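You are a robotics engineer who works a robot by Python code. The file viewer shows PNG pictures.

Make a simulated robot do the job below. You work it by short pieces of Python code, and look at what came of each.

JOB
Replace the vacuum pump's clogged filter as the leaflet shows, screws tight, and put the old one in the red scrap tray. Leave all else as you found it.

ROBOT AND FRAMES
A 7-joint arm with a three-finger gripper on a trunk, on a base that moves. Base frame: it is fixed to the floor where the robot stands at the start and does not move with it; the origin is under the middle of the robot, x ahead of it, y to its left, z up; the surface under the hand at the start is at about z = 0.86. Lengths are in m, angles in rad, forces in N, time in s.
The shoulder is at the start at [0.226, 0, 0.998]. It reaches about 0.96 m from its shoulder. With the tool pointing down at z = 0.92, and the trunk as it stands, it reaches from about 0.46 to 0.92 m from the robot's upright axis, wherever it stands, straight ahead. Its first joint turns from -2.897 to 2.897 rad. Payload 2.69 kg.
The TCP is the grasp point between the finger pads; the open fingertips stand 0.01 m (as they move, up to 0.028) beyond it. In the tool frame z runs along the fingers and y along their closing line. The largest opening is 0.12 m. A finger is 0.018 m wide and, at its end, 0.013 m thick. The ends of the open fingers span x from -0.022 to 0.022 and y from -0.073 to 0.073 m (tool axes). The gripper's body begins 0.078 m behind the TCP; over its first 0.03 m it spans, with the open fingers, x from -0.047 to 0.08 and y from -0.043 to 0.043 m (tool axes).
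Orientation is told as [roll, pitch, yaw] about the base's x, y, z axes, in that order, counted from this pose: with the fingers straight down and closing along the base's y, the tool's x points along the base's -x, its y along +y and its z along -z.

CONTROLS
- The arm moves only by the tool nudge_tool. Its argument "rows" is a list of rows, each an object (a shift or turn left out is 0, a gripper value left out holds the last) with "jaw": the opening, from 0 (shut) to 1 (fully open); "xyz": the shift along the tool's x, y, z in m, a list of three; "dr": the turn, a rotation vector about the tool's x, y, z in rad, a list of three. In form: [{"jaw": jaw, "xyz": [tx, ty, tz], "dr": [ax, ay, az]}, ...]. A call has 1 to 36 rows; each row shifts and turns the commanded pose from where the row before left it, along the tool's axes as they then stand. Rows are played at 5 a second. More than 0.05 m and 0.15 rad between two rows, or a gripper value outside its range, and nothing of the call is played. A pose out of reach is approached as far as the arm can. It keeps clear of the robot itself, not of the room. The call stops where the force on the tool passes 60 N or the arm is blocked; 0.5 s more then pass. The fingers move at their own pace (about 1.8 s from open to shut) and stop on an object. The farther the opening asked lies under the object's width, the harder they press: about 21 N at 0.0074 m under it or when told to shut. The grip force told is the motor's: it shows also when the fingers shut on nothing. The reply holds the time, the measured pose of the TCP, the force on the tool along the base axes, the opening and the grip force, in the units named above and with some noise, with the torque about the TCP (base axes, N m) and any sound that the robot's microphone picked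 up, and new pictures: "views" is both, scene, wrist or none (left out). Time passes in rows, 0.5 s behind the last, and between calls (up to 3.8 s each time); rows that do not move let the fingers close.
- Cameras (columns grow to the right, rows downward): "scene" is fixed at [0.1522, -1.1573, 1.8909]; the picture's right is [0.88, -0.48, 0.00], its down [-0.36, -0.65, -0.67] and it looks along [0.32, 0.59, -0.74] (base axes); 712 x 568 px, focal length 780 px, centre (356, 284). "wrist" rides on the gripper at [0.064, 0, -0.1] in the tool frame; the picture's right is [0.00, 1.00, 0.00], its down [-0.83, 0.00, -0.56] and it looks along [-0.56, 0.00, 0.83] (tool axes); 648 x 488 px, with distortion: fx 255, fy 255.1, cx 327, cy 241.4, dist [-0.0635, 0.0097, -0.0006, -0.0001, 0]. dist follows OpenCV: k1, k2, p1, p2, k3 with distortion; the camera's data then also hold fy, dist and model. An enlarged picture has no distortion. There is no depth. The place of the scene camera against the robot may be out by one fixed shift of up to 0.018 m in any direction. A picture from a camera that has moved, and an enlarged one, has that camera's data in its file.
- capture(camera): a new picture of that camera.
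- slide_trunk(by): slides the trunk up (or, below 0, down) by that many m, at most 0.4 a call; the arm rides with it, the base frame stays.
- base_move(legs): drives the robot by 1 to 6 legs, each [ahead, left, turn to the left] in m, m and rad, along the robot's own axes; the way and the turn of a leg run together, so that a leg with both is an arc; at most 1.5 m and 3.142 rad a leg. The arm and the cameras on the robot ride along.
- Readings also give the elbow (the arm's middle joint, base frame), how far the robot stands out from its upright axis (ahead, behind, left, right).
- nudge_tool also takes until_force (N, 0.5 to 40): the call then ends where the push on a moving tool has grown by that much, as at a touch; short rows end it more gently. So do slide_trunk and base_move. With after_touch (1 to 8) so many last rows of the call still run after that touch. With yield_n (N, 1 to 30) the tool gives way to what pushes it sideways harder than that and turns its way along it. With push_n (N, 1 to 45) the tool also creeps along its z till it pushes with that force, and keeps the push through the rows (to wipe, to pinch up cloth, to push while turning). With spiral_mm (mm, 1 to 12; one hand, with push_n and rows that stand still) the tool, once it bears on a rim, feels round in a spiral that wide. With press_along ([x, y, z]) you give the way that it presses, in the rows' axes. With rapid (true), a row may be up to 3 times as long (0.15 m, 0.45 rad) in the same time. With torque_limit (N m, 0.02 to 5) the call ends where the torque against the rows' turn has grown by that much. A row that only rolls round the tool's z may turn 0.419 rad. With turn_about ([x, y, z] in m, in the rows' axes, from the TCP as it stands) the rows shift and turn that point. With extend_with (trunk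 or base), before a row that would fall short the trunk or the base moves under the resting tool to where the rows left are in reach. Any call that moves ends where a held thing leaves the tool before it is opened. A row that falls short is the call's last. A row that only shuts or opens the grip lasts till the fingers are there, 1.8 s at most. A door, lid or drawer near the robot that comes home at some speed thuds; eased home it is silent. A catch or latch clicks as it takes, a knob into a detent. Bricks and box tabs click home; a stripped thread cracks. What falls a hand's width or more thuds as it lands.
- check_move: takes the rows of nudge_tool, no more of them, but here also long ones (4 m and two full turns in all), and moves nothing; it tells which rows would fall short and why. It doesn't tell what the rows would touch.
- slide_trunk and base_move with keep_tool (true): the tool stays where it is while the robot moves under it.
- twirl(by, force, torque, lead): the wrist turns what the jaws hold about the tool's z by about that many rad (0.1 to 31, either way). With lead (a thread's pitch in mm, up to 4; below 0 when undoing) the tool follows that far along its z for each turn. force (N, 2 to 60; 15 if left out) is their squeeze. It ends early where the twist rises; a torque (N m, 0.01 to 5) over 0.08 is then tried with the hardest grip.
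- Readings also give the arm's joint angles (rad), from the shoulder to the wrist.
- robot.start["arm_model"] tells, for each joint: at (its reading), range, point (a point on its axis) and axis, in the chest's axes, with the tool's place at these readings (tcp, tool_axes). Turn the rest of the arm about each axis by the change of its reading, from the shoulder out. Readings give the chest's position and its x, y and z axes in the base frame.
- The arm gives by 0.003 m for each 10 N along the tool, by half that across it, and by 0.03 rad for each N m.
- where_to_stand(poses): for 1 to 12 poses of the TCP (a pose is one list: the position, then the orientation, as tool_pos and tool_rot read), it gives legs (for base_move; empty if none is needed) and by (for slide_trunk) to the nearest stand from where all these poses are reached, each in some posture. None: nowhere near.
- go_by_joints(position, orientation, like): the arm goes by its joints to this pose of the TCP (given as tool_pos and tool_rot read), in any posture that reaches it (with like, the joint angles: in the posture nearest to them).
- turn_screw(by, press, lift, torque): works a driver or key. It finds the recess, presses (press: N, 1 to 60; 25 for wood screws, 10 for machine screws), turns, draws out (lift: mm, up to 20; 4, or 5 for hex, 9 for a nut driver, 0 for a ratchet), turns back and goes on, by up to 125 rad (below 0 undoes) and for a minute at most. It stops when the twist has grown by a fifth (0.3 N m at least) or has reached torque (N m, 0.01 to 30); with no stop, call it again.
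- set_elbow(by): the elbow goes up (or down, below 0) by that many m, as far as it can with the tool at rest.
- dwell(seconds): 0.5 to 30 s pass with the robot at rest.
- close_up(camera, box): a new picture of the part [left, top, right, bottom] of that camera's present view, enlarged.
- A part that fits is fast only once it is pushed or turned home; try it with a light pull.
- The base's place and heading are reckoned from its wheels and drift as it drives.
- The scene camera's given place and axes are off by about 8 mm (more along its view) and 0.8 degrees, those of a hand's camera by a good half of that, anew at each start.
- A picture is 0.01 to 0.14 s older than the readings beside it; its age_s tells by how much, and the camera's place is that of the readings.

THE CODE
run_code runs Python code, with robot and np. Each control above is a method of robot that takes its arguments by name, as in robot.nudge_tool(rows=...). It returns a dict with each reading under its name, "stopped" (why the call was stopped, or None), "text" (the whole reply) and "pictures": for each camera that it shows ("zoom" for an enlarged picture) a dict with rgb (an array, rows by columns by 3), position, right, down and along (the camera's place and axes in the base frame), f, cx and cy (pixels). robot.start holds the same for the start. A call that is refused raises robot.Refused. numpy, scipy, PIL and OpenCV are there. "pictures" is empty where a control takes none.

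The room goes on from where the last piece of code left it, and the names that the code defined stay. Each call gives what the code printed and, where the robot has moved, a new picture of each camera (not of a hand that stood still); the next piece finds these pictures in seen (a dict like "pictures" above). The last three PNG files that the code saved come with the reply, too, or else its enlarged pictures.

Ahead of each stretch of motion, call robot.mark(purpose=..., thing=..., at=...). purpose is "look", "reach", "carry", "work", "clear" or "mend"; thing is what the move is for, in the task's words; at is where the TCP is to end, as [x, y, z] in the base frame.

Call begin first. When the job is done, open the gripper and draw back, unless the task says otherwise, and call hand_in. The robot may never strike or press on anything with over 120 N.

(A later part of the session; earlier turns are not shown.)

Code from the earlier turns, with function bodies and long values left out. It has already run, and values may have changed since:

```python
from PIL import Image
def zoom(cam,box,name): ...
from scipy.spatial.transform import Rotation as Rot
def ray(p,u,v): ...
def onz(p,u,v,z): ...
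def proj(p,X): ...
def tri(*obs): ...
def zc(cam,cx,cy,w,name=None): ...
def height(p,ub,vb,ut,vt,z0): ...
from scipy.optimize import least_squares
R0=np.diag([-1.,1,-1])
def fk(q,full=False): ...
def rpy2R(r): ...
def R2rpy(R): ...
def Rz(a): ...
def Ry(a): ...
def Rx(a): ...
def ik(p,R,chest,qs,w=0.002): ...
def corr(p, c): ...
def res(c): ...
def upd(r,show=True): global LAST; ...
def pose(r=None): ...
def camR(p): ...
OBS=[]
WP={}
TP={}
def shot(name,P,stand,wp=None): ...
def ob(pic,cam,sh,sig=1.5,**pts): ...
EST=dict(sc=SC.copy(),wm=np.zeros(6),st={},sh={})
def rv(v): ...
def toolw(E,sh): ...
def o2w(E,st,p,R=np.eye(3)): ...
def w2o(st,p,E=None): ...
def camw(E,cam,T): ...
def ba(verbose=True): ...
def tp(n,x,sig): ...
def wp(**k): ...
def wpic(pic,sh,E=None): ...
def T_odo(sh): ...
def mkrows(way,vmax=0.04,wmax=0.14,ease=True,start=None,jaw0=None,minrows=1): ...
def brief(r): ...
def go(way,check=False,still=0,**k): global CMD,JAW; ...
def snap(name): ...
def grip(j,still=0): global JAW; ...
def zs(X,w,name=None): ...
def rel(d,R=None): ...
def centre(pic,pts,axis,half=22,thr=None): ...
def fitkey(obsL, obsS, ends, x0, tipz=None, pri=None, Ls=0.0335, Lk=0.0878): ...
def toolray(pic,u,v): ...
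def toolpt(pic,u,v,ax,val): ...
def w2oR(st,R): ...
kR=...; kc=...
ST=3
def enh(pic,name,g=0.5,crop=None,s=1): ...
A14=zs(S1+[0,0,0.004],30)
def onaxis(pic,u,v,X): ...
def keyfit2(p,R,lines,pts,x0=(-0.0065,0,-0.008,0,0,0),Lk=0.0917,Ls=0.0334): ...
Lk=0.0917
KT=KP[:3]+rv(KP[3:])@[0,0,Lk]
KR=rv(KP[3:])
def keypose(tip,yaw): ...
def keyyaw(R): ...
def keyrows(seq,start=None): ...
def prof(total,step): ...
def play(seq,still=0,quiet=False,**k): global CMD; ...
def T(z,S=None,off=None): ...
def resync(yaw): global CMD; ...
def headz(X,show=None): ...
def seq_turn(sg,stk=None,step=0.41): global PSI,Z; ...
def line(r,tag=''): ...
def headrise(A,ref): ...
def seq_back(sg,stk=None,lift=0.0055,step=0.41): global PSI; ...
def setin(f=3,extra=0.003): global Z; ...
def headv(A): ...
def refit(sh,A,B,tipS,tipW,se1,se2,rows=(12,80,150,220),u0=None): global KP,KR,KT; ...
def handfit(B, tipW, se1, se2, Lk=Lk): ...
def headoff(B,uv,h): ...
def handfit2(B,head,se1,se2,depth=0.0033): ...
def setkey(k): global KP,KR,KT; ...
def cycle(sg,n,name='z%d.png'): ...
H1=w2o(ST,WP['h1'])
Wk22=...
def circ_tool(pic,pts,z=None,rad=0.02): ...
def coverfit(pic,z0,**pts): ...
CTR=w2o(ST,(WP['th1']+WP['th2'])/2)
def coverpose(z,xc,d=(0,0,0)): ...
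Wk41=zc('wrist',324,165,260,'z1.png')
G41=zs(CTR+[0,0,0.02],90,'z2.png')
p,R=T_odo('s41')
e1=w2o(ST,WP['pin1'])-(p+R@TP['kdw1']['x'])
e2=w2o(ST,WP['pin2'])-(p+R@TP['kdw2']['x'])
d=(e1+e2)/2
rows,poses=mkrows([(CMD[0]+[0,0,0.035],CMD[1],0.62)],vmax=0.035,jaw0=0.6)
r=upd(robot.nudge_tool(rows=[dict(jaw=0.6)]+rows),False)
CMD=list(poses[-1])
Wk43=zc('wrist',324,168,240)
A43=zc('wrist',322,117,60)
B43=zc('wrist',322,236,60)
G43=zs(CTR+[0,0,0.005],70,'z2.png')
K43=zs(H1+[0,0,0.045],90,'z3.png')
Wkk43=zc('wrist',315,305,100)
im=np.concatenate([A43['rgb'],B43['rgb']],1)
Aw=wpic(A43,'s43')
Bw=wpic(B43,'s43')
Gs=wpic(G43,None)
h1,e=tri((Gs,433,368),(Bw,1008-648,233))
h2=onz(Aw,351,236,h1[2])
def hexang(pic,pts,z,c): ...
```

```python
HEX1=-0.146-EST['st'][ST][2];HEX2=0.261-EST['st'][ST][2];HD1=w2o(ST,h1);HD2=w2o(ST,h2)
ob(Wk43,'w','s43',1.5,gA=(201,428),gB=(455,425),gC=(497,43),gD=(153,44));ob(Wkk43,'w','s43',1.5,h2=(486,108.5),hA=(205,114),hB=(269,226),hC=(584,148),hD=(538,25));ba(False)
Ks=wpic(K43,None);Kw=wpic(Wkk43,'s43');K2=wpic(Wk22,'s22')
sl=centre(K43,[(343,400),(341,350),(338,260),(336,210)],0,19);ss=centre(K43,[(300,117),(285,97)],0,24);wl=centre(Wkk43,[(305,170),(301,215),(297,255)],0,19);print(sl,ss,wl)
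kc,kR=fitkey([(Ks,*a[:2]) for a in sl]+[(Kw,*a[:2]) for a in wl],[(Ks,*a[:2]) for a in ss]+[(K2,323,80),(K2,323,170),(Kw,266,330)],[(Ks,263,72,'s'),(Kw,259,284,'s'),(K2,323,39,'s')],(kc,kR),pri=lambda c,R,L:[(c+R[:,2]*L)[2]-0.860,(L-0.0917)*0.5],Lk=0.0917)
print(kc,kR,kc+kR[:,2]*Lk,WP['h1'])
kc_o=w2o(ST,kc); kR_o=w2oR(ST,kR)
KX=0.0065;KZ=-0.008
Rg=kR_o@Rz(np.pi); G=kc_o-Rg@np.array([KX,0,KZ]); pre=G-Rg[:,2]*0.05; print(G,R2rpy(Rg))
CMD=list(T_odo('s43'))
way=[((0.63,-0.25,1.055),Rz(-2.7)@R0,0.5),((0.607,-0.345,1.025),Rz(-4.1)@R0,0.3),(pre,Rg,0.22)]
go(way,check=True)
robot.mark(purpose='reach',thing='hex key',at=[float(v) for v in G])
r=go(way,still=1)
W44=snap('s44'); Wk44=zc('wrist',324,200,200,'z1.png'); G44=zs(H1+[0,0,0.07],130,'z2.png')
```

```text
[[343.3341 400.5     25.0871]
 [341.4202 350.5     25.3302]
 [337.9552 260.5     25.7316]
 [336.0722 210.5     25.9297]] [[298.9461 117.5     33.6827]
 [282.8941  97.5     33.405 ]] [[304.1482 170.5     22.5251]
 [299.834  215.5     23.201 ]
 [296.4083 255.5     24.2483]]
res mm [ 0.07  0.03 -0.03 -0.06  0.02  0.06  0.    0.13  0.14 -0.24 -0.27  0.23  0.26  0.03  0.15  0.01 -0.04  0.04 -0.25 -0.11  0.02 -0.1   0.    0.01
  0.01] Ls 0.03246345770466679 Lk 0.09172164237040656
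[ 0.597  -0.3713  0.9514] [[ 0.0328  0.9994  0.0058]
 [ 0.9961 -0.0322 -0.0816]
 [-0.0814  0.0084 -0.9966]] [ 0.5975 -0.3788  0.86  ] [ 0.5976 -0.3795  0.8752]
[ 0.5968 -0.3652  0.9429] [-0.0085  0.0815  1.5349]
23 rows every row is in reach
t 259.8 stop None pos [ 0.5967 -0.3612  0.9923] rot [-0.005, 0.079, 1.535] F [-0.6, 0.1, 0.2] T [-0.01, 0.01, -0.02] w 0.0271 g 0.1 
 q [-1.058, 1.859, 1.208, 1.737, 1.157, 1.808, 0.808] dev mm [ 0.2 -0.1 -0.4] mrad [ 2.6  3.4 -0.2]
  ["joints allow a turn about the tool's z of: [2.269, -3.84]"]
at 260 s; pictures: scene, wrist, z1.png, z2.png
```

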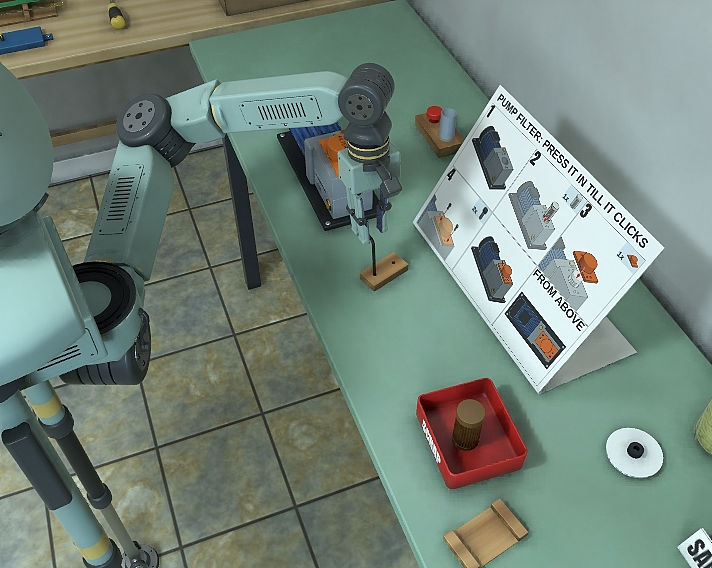

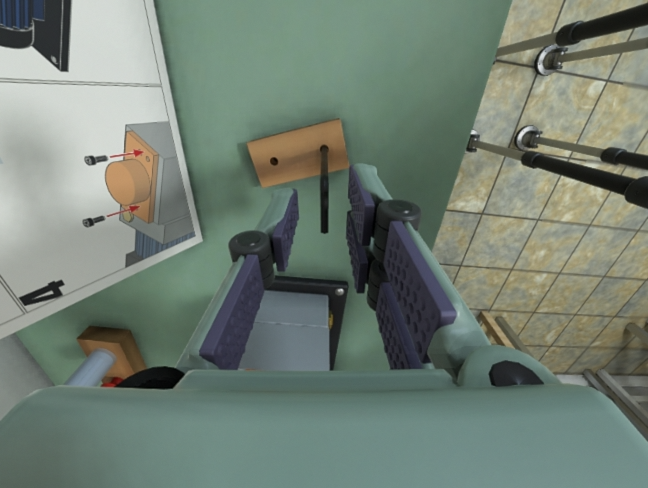

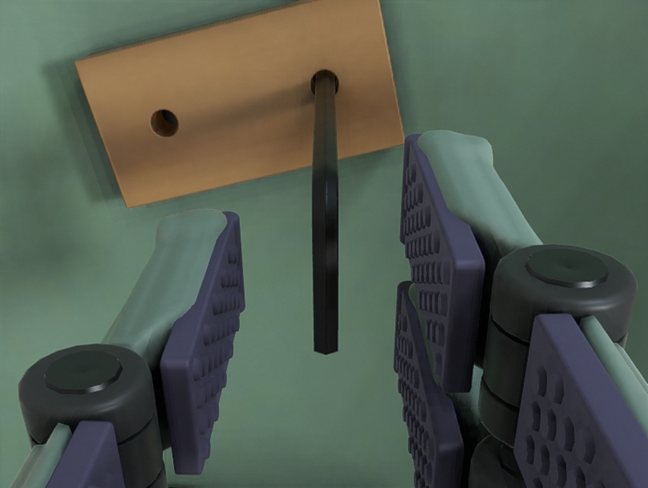

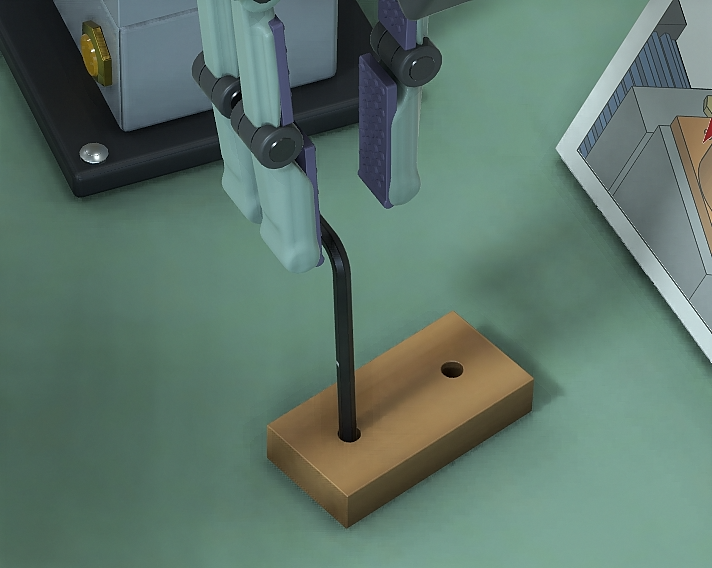

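```python
for n in('h1','h2','hA','hB','hC','hD'): WP[n+'b']=WP[n].copy() if n!='hB' else WP['hBb']
for n in('h1','h2','hA','hB','hC','hD'): WP[n+'_2']=WP[n].copy()
for o in OBS:
    if o['shot'] in('s22','s43') and o['pt'] in('h1','h2','hA','hB','hC','hD'): o['pt']+='_2'
ob(K43,'s',None,1.5,h1_2=(345.5,422.5),h2_2=(494.5,328),hA_2=(228,411),hB_2=(344,512),hC_2=(613,342),hD_2=(496,244))
ob(Wk44,'w','s44',1.5,h2_2=(164.5,123),h1_2=(324.5,84),hA_2=(404,143),hC_2=(75,62),hD_2=(128,207))
ba()
Ks=wpic(K43,None);Kw=wpic(Wkk43,'s43');K2=wpic(Wk22,'s22');K4=wpic(Wk44,'s44')
kc,kR=fitkey([(Ks,*a[:2]) for a in sl]+[(Kw,*a[:2]) for a in wl]+[(K4,325,110),(K4,325.5,160)],[(Ks,*a[:2]) for a in ss]+[(K2,323,80),(K2,323,170),(Kw,266,330),(K4,326,300)],[(Ks,263,72,'s'),(Kw,259,284,'s'),(K2,323,39,'s'),(K4,326,347,'s')],(kc,kR),pri=lambda c,R,L:[(c+R[:,2]*L)[2]-0.860,(L-0.0917)*0.5],Lk=0.0917)
p,R=toolw(EST,'s44'); print('corner in tool',R.T@(kc-p),'rot',Rot.from_matrix(R.T@kR@Rz(np.pi)).as_rotvec(), EST['sh']['s44'])
kc_o=w2o(ST,kc); kR_o=w2oR(ST,kR);Rg=kR_o@Rz(np.pi); G=kc_o-Rg@np.array([KX,0,KZ])
CMD=list(T_odo('s44'))
r=go([(G-Rg[:,2]*0.02,Rg,0.18),(G,Rg,0.13)],vmax=0.018)
r=grip(0.0)
W45=snap('s45'); Wk45=zc('wrist',324,210,200,'z1.png'); G45=zs(H1+[0,0,0.05],110,'z2.png')
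```

```text
rms 0.29 0.44 sc [-0.0094  0.0029 -0.0009 -0.0218 -0.0049 -0.0047] wm [-0.0043  0.0009  0.0013 -0.0032  0.0022  0.0002] st {1: array([ 0.0007, -0.001 ,  0.0018]), 2: array([-0.0005, -0.0019,  0.0005]), 3: array([ 0.0006, -0.0005,  0.0025])}
bad []
res mm [ 0.08  0.04 -0.02 -0.04  0.04  0.08  0.03  0.08 -0.09  0.05  0.08 -0.28 -0.34  0.25  0.17  0.22  0.01  0.12  0.03 -0.02  0.02 -0.12 -0.12  0.02
 -0.11  0.07  0.03 -0.07  0.01  0.03  0.05] Ls 0.032831602293332506 Lk 0.0917983320474136
corner in tool [0.0065 0.0011 0.0418] rot [0.0029 0.003  0.0048] [ 0.     -0.0002  0.0001  0.0001  0.      0.0002]
t 261.0 stop None pos [ 0.5958 -0.3639  0.941 ] rot [-0.008, 0.078, 1.536] F [-0.7, 0.1, -0.2] T [-0.01, -0.03, 0.02] w 0.016 g 0.1 
 q [-1.073, 1.794, 1.271, 1.822, 1.223, 1.735, 0.782] dev mm [-0.9  1.7 -2. ] mrad [3.4 0.4 3.7]
  ["joints allow a turn about the tool's z of: [2.269, -3.84]"]
t 261.8 stop None pos [ 0.5958 -0.364   0.9405] rot [-0.008, 0.078, 1.536] F [0.4, 0.4, 0.3] T [-0.01, 0.01, -0.02] w 0.0052 g 19.4 
 q [-1.073, 1.792, 1.271, 1.822, 1.223, 1.735, 0.782] dev mm [-0.9  1.6 -2.5] mrad [3.4 0.4 3.7]
  ['mean force: [-0.12, -0.13, -0.22]', "joints allow a turn about the tool's z of: [2.269, -3.84]"]
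at 262 s; pictures: scene, wrist, z1.png, z2.png
```

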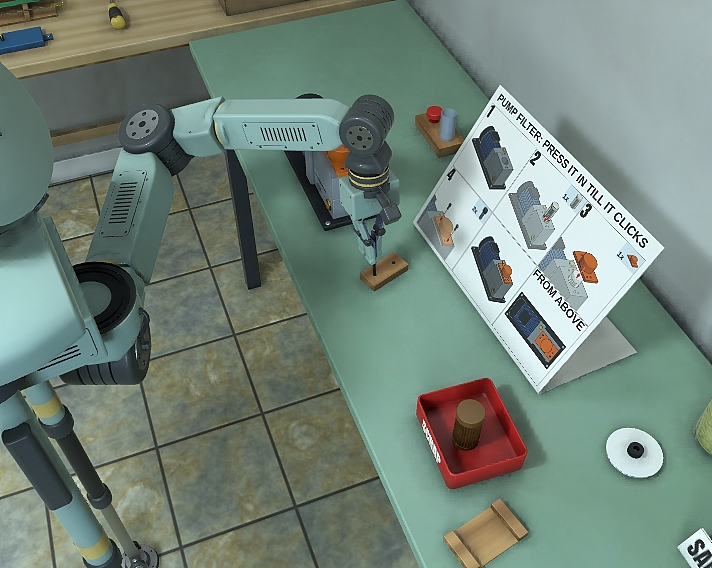

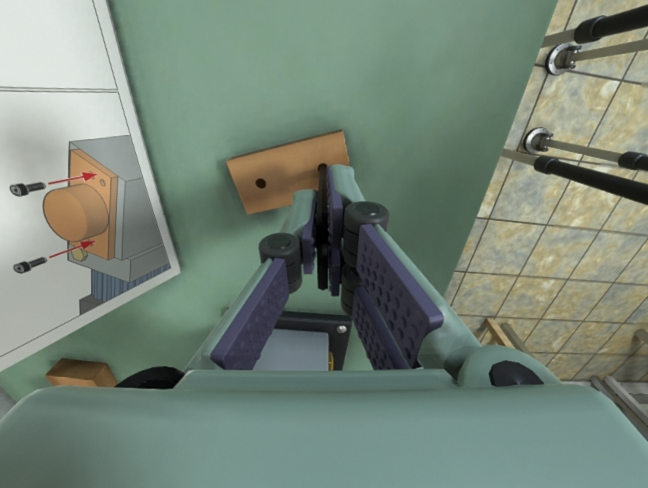

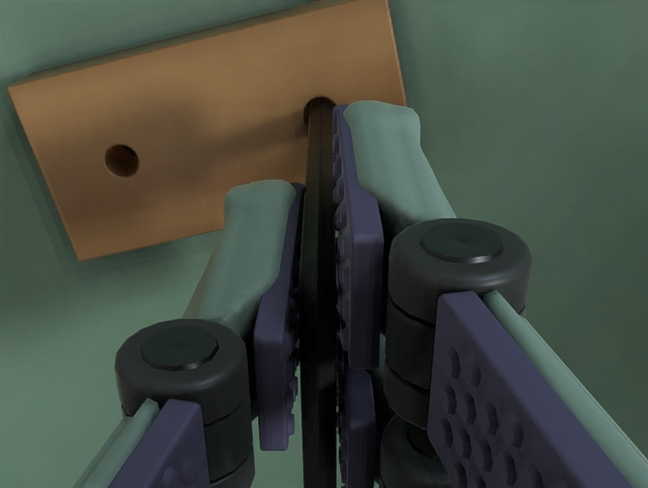

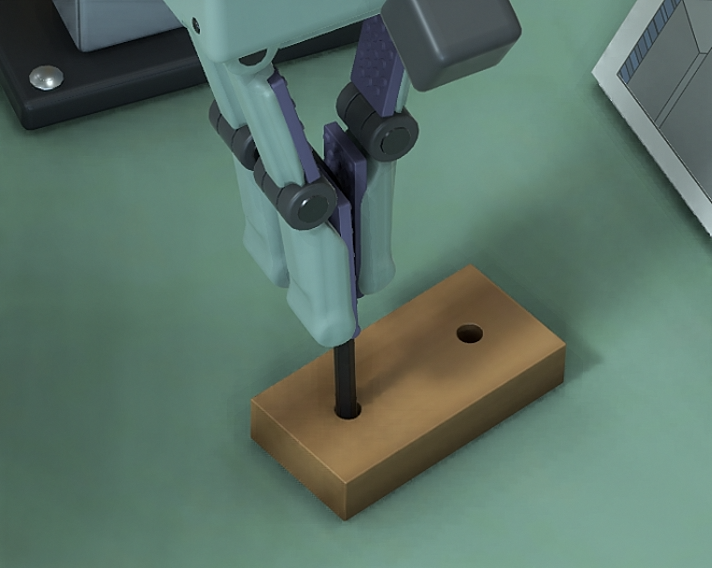

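```python
ob(Wk45,'w','s45',1.5,h2_2=(122,160),hC_2=(9,88),hD_2=(79,260));ba(False)
p,R=toolw(EST,'s45'); k=np.r_[R.T@(kc-p),Rot.from_matrix(R.T@kR@Rz(np.pi)).as_rotvec()];print(k)
k[1]=0;k[3]=0;k[5]=0;setkey(k);print(KT)
CMD=list(T_odo('s45'));OFF=np.zeros(3);SCR=w2o(ST,WP['th1']);SCR[:2]=(SCR[:2]+HD1[:2])/2;HZ=0.9892
PSI=HEX1-np.pi/3
way=[(CMD[0]-CMD[1][:,2]*0.03,CMD[1]),keypose([0.612,-0.31,0.975],-3.6),keypose([0.635,-0.245,1.006],-2.1),keypose(T(HZ+0.012),PSI-0.25),keypose(T(HZ+0.004),PSI)]
go(way,check=True,vmax=0.03)
rows,poses=mkrows(way,vmax=0.03);print(np.array([p+R@KT for p,R in poses]).round(3)[::2])
robot.mark(purpose='carry',thing='hex key',at=[float(v) for v in way[-1][0]])
r=go(way,vmax=0.03,still=1)
W46=snap('s46');A=zs(SCR*[1,1,0]+[0,0,0.989],30); enh(A,'z1.png',0.6);B=zc('wrist',322,170,50); enh(B,'z2.png',0.6);Wp46=zc('wrist',340,160,240,'z3.png');Be=zc('wrist',322,285,50)
```

```text
[ 0.0064  0.0006 -0.0099 -0.0005  0.0037  0.0046]
[0.0068 0.     0.0818]
28 rows every row is in reach
[[ 0.597 -0.378  0.873]
 [ 0.599 -0.369  0.913]
 [ 0.603 -0.354  0.938]
 [ 0.607 -0.335  0.957]
 [ 0.611 -0.317  0.97 ]
 [ 0.614 -0.303  0.98 ]
 [ 0.619 -0.291  0.988]
 [ 0.623 -0.279  0.995]
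 [ 0.628 -0.268  1.001]
 [ 0.632 -0.256  1.005]
 [ 0.635 -0.244  1.006]
 [ 0.638 -0.227  1.005]
 [ 0.639 -0.214  1.002]
 [ 0.64  -0.213  0.996]]
t 268.0 stop None pos [ 0.6421 -0.2168  1.0758] rot [-0.003, -0.01, -1.205] F [-0.7, -0.2, -0.3] T [0.0, -0.01, 0.03] w 0.0052 g 19.6 
 q [-1.096, 2.124, 1.417, 1.253, 1.061, 1.859, -2.217] dev mm [0.2 1.9 0.8] mrad [-6.9  0.5 -8.5]
  ["joints allow a turn about the tool's z of: [5.236, -0.698]"]
at 268 s; pictures: scene, wrist, z1.png, z2.png, z3.png
```

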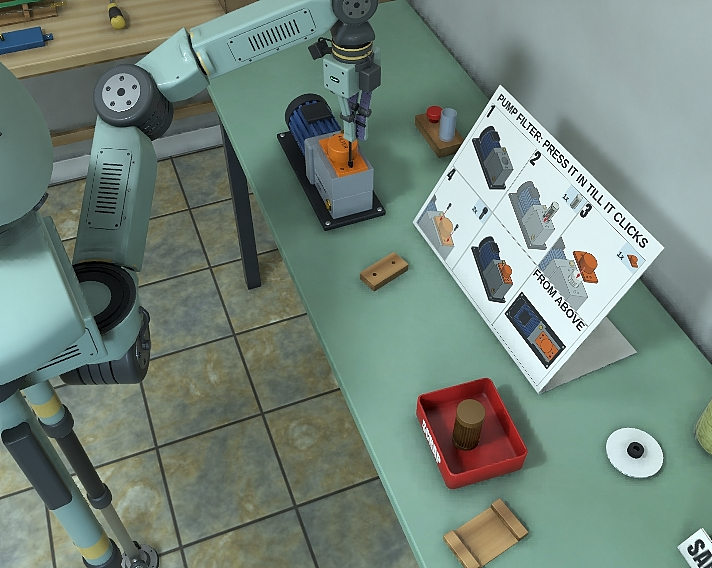

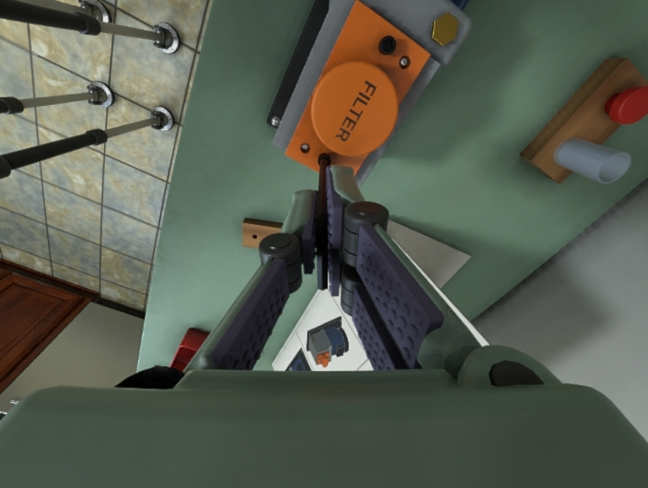

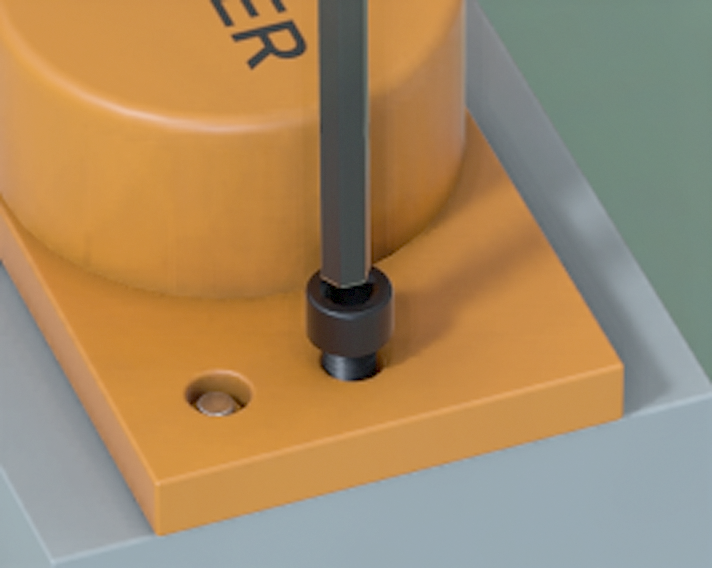

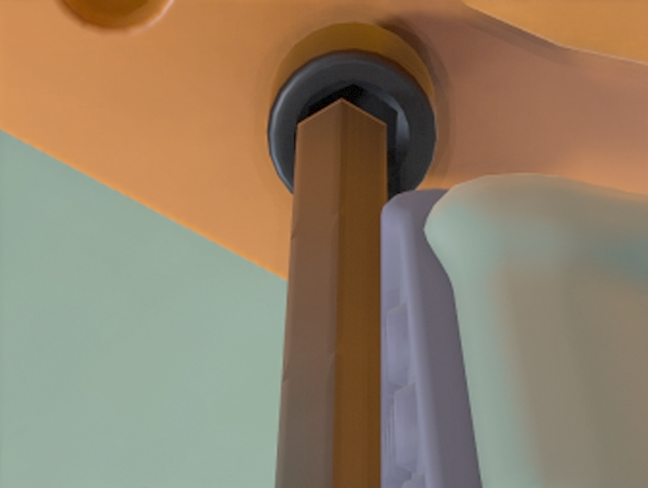

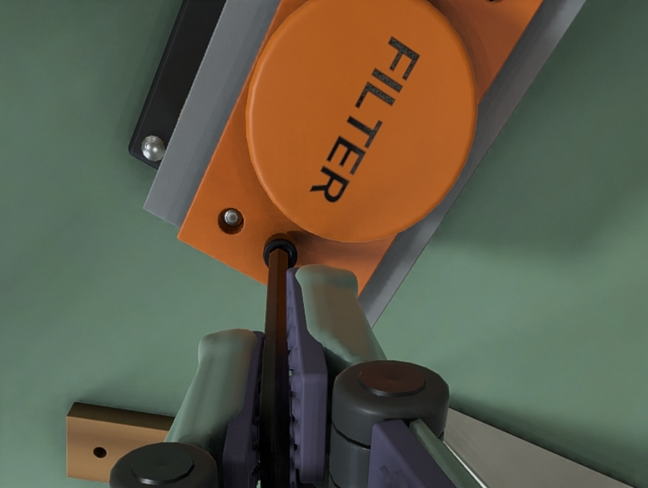

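```python
tp('kt3',KT,[.001,.001,.001]); wp(hd1=h1)
ob(B,'w','s46',2,kt3=(342.5,148),hd1=(352.5,131));ob(A,'s','s46',2,kt3=(346,272),hd1=(351,292));ob(B43,'w','s43',2,hd1=(360,233))
ob(Wp46,'w','s46',1.5,pin1=(231,216.5),gA=(143,208),h1_2=(100,452))
ba()
p,R=T_odo('s46');print(TP['kt3']['x'],(w2o(ST,WP['hd1'])-(p+R@TP['kt3']['x']))*1000,w2o(ST,WP['hd1']))
d=w2o(ST,WP['hd1'])-(p+R@TP['kt3']['x']);gap=-d[2];d[2]=0
KT=TP['kt3']['x'].copy()
# key's lean from the scene view
As=wpic(A,None);l1=centre(A,[(345,12),(345,100),(346,200),(346,250)],0,34);print(l1[:,0],[proj(As,toolw(EST,'s46')[0]+toolw(EST,'s46')[1]@(KT-KR[:,2]*t)) for t in(0,0.045)])
CMD=[p,R];SCR=w2o(ST,WP['hd1']);HZ=SCR[2];OFF=np.zeros(3);Z=HZ-0.0031
robot.mark(purpose='work',thing='first cover screw',at=[float(v) for v in keypose(T(Z),PSI)[0]])
play([(T(HZ+0.0018),PSI)],quiet=True)
B=zc('wrist',322,170,50); enh(B,'z1.png',0.6)
ok=setin()
A=zs(SCR*[1,1,0]+[0,0,0.989],30); enh(A,'z3.png',0.6);B=zc('wrist',322,170,50); enh(B,'z2.png',0.6)
```

```text
rms 0.3 0.44 sc [-0.0092  0.0033 -0.001  -0.0216 -0.0052 -0.0047] wm [-0.0041  0.001   0.0016 -0.0032  0.0022  0.0001] st {1: array([ 0.0007, -0.001 ,  0.0019]), 2: array([-0.0005, -0.0021,  0.0004]), 3: array([ 0.0006, -0.0008,  0.0029])}
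bad []
[0.0068 0.0003 0.083 ] [ 0.5175  0.1094 -3.129 ] [ 0.6395 -0.2127  0.9888]
[342.7498 343.2096 343.1379 343.1376] [array([346.7076, 271.0494]), array([344.1764, -55.1797])]
  in: touched True tipz 0.9855 d -0.2 F [0.3, 0.5, 0.4] xy [-0.1 -0.9] rot [-1. -1.  1.] t 269.8
at 270 s; pictures: scene, wrist, z1.png, z3.png, z2.png
```

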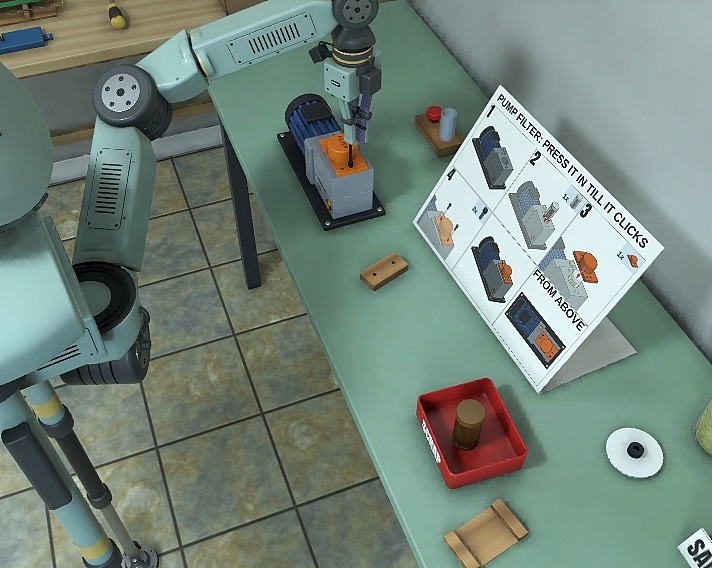

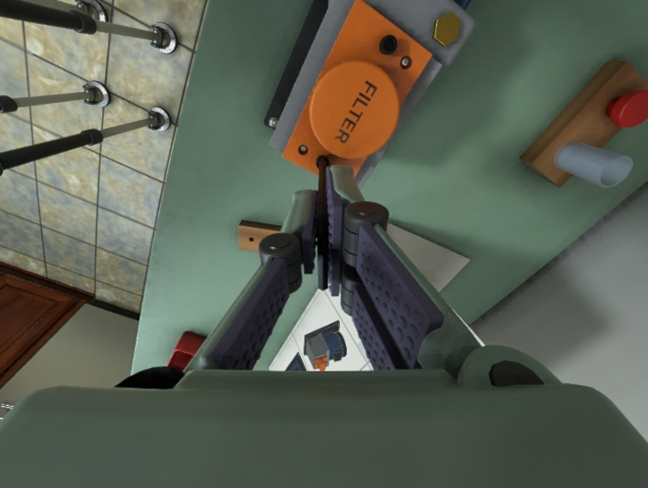

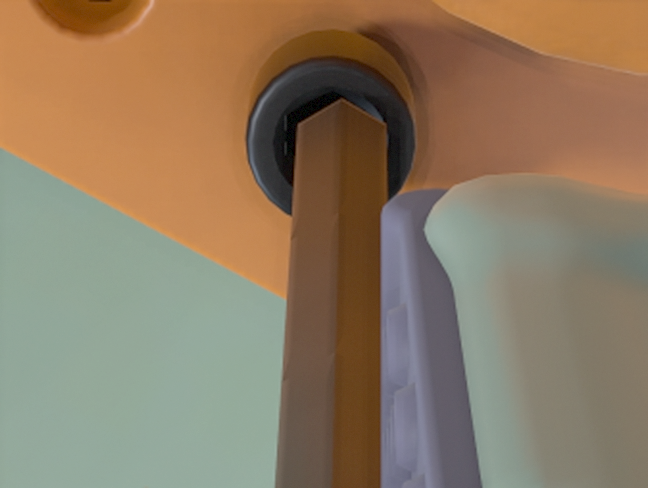

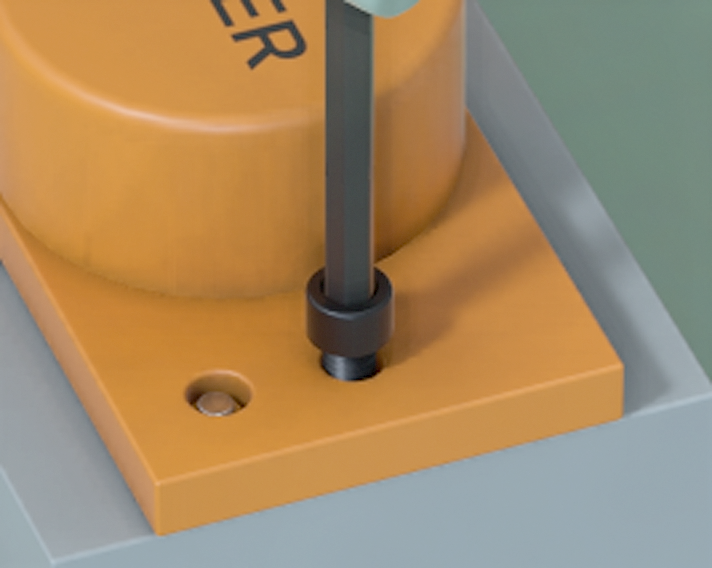

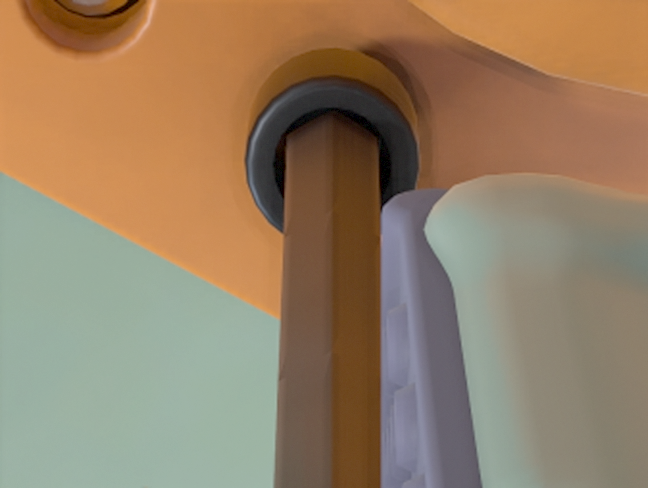

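```python
OFF=OFF+CMD[1]@np.array([0,-0.0005,0]);OFF[2]=0
A0=A;v0=headv(A0);print(v0,'seated would be',headv(A14)+7.5)
Z-=0.001
r=play(seq_turn(-1,stk=PSI+6.28,step=0.3),rapid=True,quiet=True,torque_limit=0.2,still=1);line(r)
A=zs(SCR*[1,1,0]+[0,0,0.989],30); enh(A,'z1.png',0.6);B=zc('wrist',322,170,50); enh(B,'z2.png',0.6);print(headv(A))
```

```text
309.0 seated would be 333.0
 t 273.9 stop None F [0.6, -0.3, 0.5] T [0.0, 0.01, 0.07] dz 2.0 tipz 0.9857 w 0.0052 j7 2.794 []
314.0
at 274 s; pictures: scene, wrist, z1.png, z2.png
```

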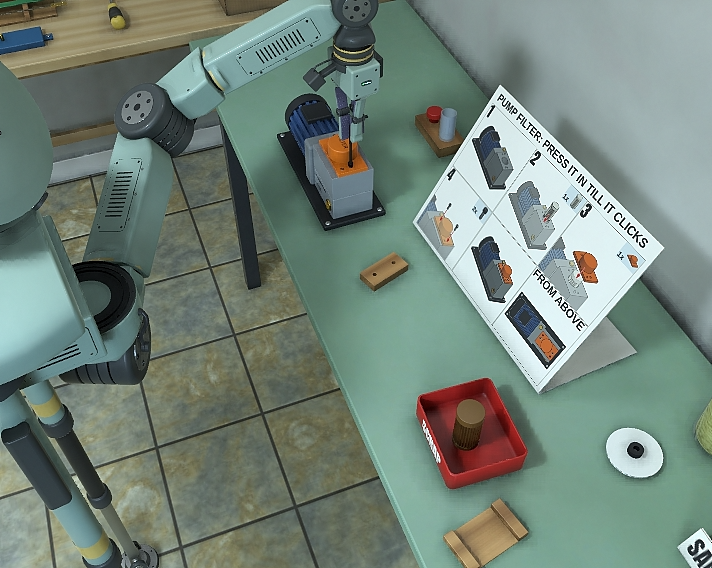

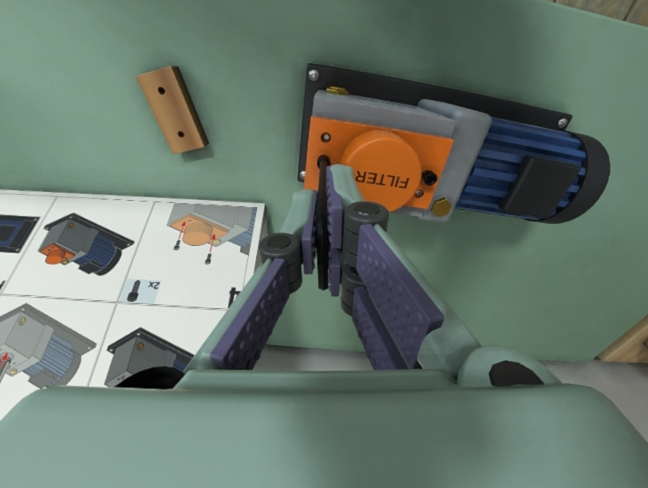

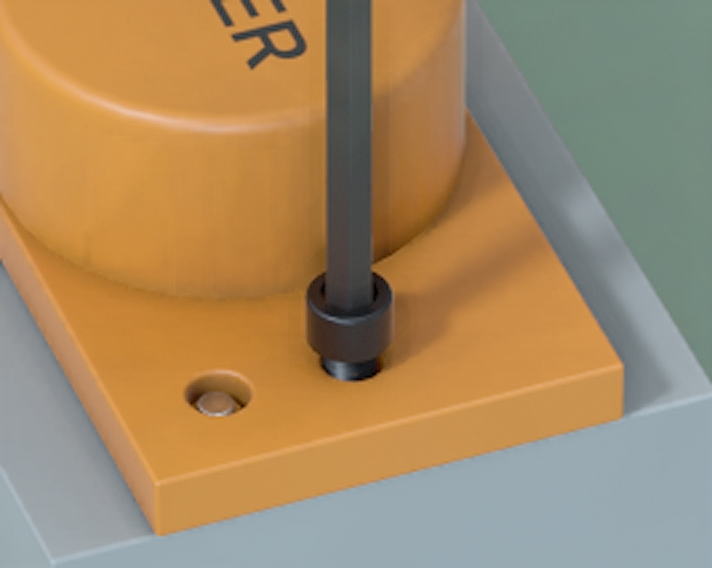

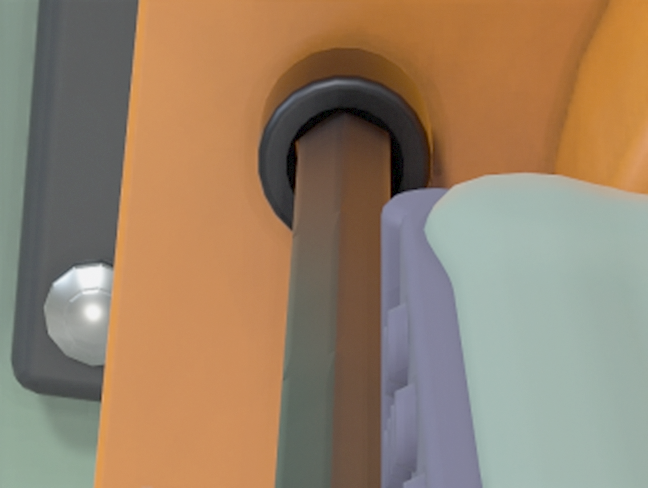

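```python
def headB(B):
    im=B['rgb'].astype(np.float32); m=((im[...,0]-im[...,2])<10)&(im.max(2)<75)
    m[:,:235]=0;m[:,470:]=0;m[180:]=0
    pts=[]
    for v in range(60,175,5):
        i=np.where(m[v])[0]
        if len(i)>25: pts+=[(i.min(),v),(i.max()+1,v)]
    pts=np.array(pts,float)
    s=least_squares(lambda x:np.hypot((pts[:,0]-x[0]),(pts[:,1]-x[1])*1.03)-x[2],[345,135,84],loss='soft_l1');return s.x
print(headB(B))
r=play(seq_back(-1,lift=0.0065),rapid=True,quiet=True);line(r)
A=zs(SCR*[1,1,0]+[0,0,0.989],30); enh(A,'z1.png',0.6);B=zc('wrist',322,170,50); enh(B,'z2.png',0.6);print(headB(B))
```

```text
[341.9874 157.4921  82.0723]
 t 277.5 stop None F [0.9, -0.6, -0.6] T [0.01, 0.0, 0.01] dz 0.3 tipz 0.9905 w 0.0052 j7 -2.389 []
[340.3485 141.803   82.7129]
at 277 s; pictures: scene, wrist, z1.png, z2.png
```

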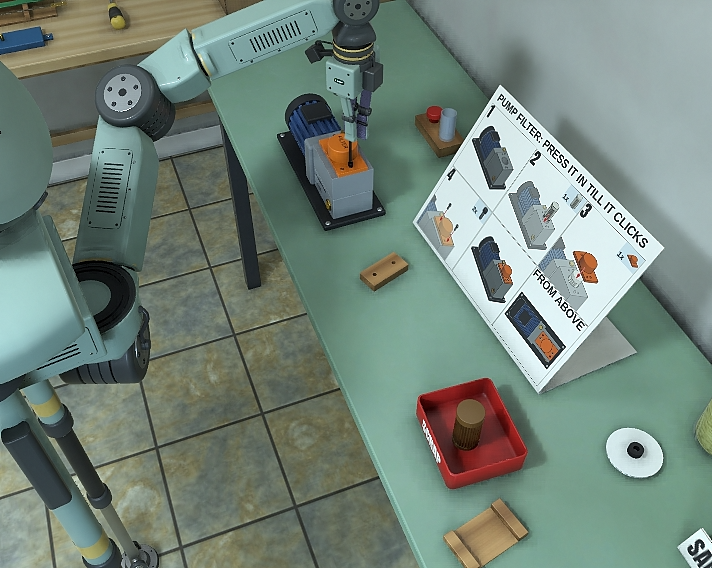

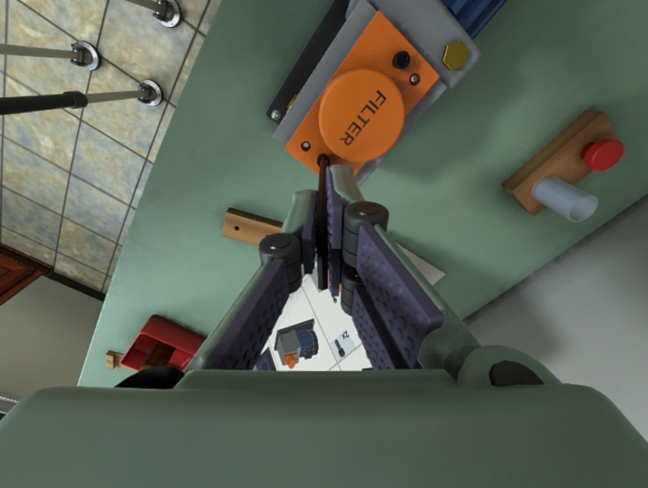

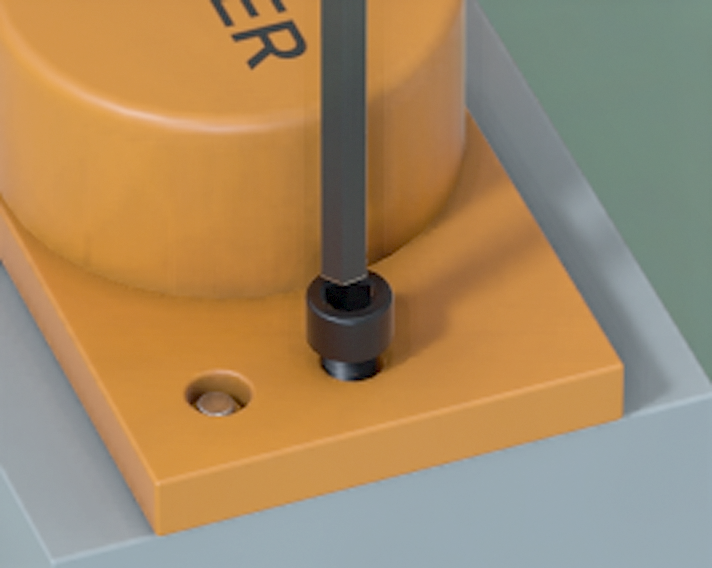

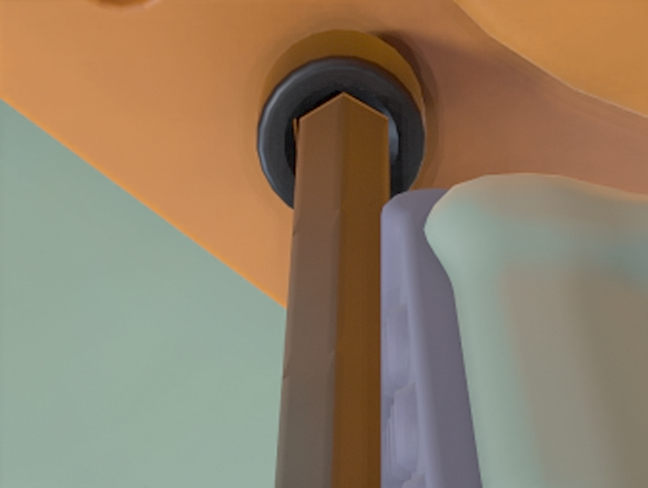

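```python
KT=KT+[0.00035,0,0]; OFF=OFF+CMD[1]@np.array([-0.0004,-0.0001,0]);OFF[2]=0
Z+=0.0008
for i in range(3):
    if not setin(): break
    Z-=0.0005
    if i<2: r=play(seq_turn(-1)+seq_back(-1,lift=0.0065),rapid=True,quiet=True)
    else:
        r=play(seq_turn(-1,step=0.3),rapid=True,quiet=True,torque_limit=0.2)
    line(r);Z+=0.0005
    A=zs(SCR*[1,1,0]+[0,0,0.989],30); enh(A,'z1.png',0.6);B=zc('wrist',322,170,50); enh(B,'z%d.png'%(2+i%2),0.6);print('   head v',headv(A),headB(B))
    if r['stopped']: break
```

```text
in: touched True tipz 0.9844 d -0.1 F [1.5, -0.5, 0.0] xy [-0.1  1.9] rot [ 3.  2. -4.] t 279.1
 t 285.6 stop None F [0.5, 0.2, 0.0] T [-0.03, 0.01, 0.03] dz -1.3 tipz 0.9883 w 0.0052 j7 -2.4 []
   head v 320.0 [334.6481 139.9999  83.7024]
  in: touched True tipz 0.9839 d 0.3 F [-0.6, 0.3, 0.4] xy [0.1 0.5] rot [ 0.  1. -3.] t 287.1
 t 293.5 stop None F [0.3, -0.1, -0.1] T [0.0, 0.03, 0.0] dz 0.0 tipz 0.9891 w 0.0052 j7 -2.388 []
   head v 326.5 [347.3088 142.9852  83.5315]
  in: touched True tipz 0.9823 d -0.8 F [-0.8, 0.1, 0.1] xy [ 0.2 -0.2] rot [-1. -1.  3.] t 295.1
 t 299.3 stop None F [-0.3, -0.7, -0.9] T [-0.02, 0.03, 0.02] dz 1.1 tipz 0.9821 w 0.0052 j7 2.798 []
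   head v 332.5 [342.9909 143.5493  82.4736]
at 299 s; pictures: scene, wrist, z3.png, z1.png, z2.png
```

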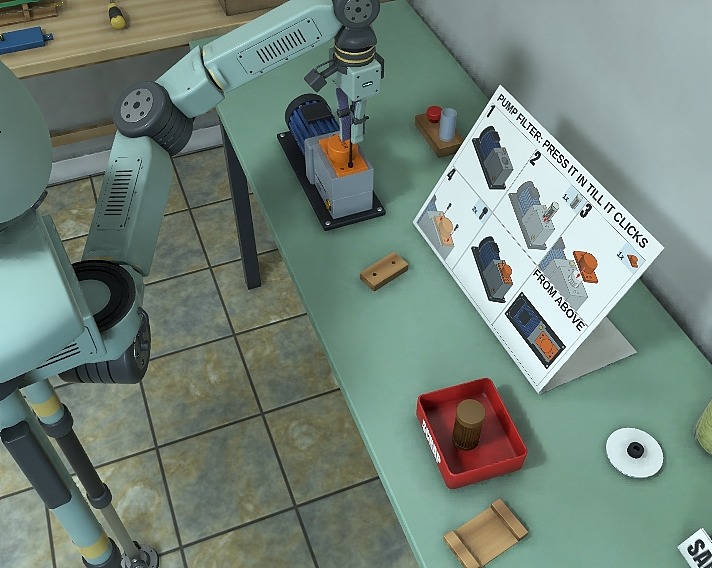

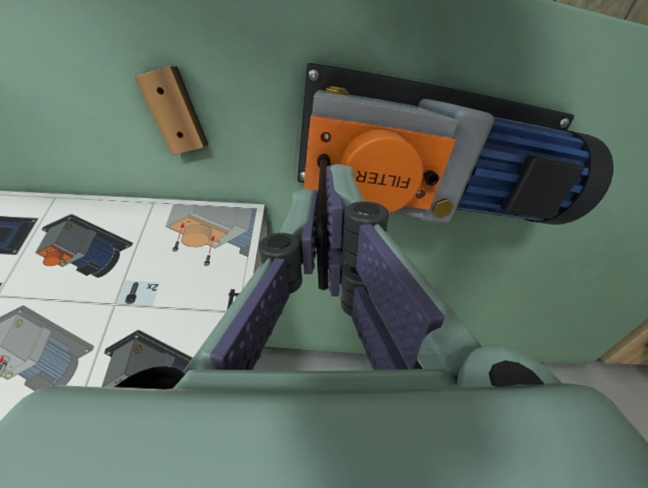

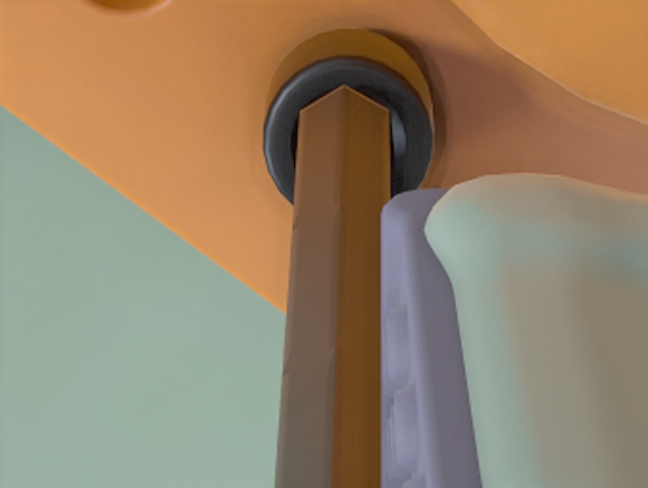

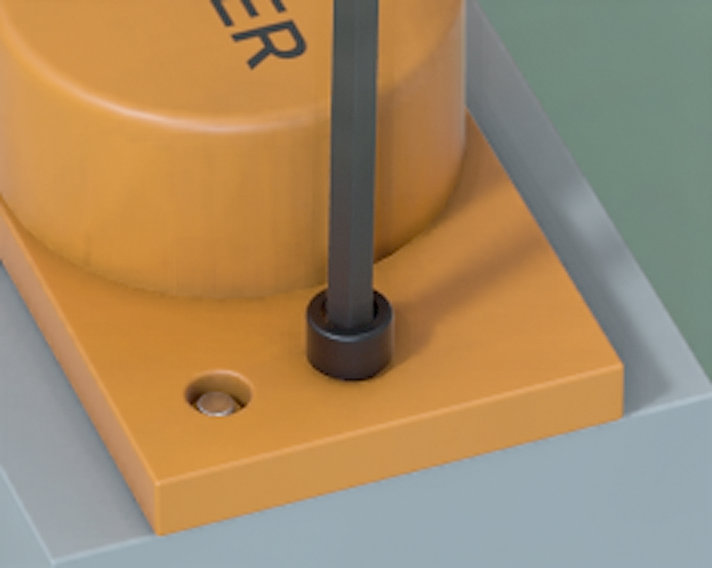

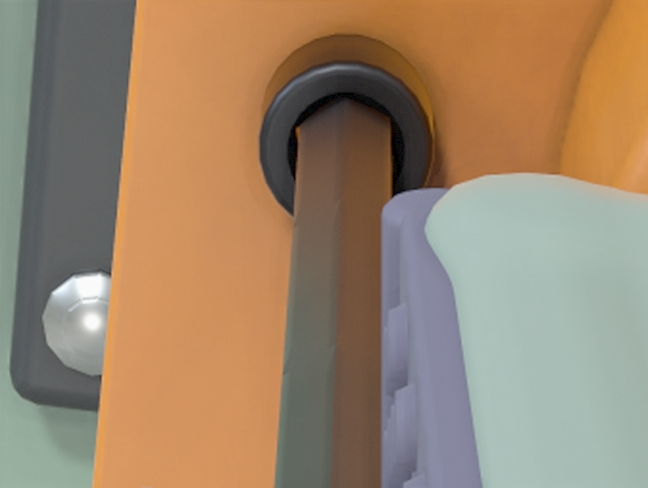

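```python
def keyshift(B,vref=157.5,uref=342.5):
    h=headB(B); return np.array([(vref-h[1])/17.6e3,(h[0]-uref)/17.6e3,0])
KT0=TP['kt3']['x'].copy(); sh=keyshift(B);print(sh)
KT=KT0+[sh[0],0,0]; KR=rv([0,0.0037+sh[0]/0.07,0])
r=play(seq_back(-1,stk=4*np.pi/3,lift=0.006),rapid=True,quiet=True);line(r)
A=zs(SCR*[1,1,0]+[0,0,0.989],30); enh(A,'z1.png',0.6);B=zc('wrist',322,170,50); enh(B,'z2.png',0.6);print(headB(B))
```

```text
[0.0008 0.     0.    ]
 t 302.6 stop None F [0.6, -0.5, -0.3] T [0.03, -0.01, 0.0] dz 1.2 tipz 0.9887 w 0.0052 j7 -1.347 []
[345.6993 138.6342  82.5408]
at 303 s; pictures: scene, wrist, z1.png, z2.png
```

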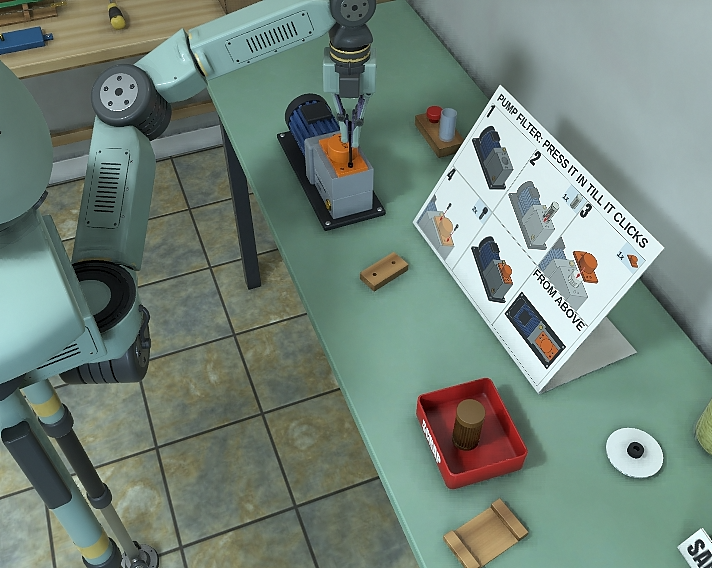

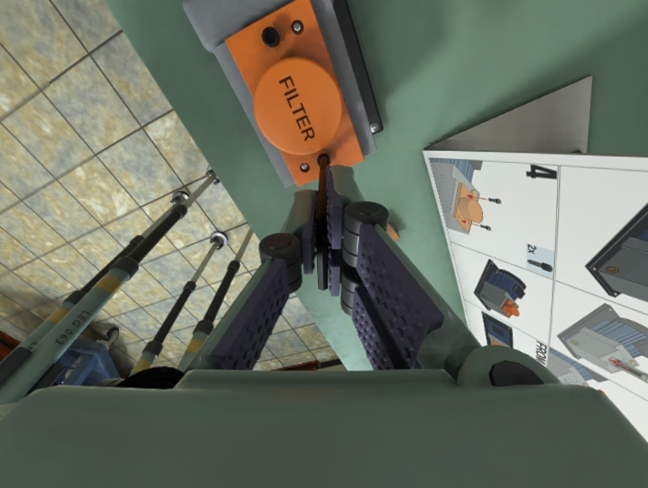

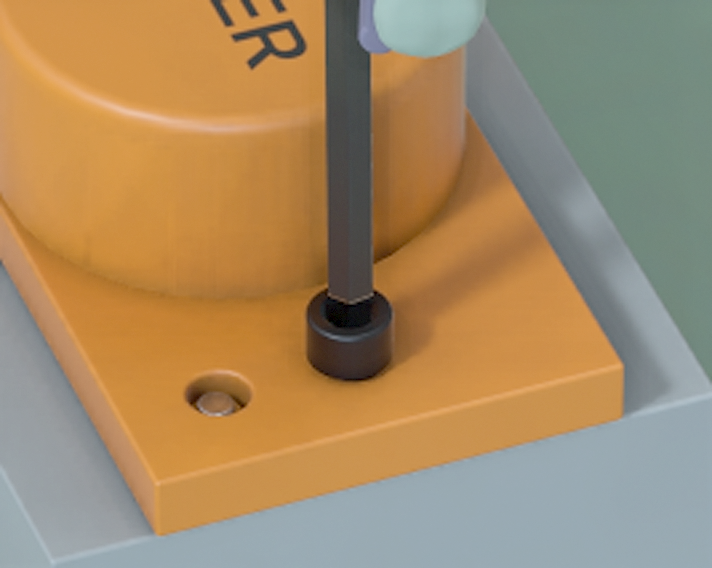

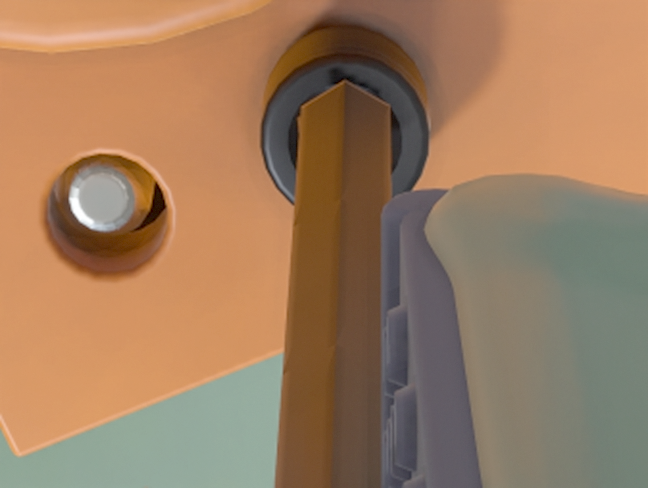

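```python
OFF=OFF+CMD[1]@np.array([-0.0012,0,0]);OFF[2]=0
play([(T(Z+0.0052),PSI)],quiet=True)
B=zc('wrist',322,170,50); enh(B,'z1.png',0.6);print(headB(B))
Z+=0.0005
def sync_yaw():
    global PSI,CMD
    y=keyyaw(pose()[1]); PSI=PSI+np.angle(np.exp(1j*(y-PSI)))
    CMD=list(keypose(T(Z),PSI))
if setin():
    Z-=0.0015; P0=PSI
    seq=[(T(Z),PSI-0.08*i) for i in range(0,30)]
    r=play(seq,torque_limit=0.2,quiet=True)
    PSI=P0-1.1
    sync_yaw();line(r);print('turned',P0-PSI)
    B=zc('wrist',322,170,50); enh(B,'z2.png',0.6);Be=zc('wrist',322,240,150,'z3.png')
```

```text
[348.5639 130.4635  82.8234]
  in: touched True tipz 0.9823 d 0.4 F [0.3, -0.3, 0.8] xy [0.3 1.9] rot [ 5. -1. -3.] t 304.5
 t 310.8 stop None F [1.4, 2.3, 3.3] T [0.11, -0.13, 0.01] dz 0.9 tipz 0.9817 w 0.0052 j7 0.92 []
turned 2.3120205809696506
at 311 s; pictures: scene, wrist, z1.png, z2.png, z3.png
```

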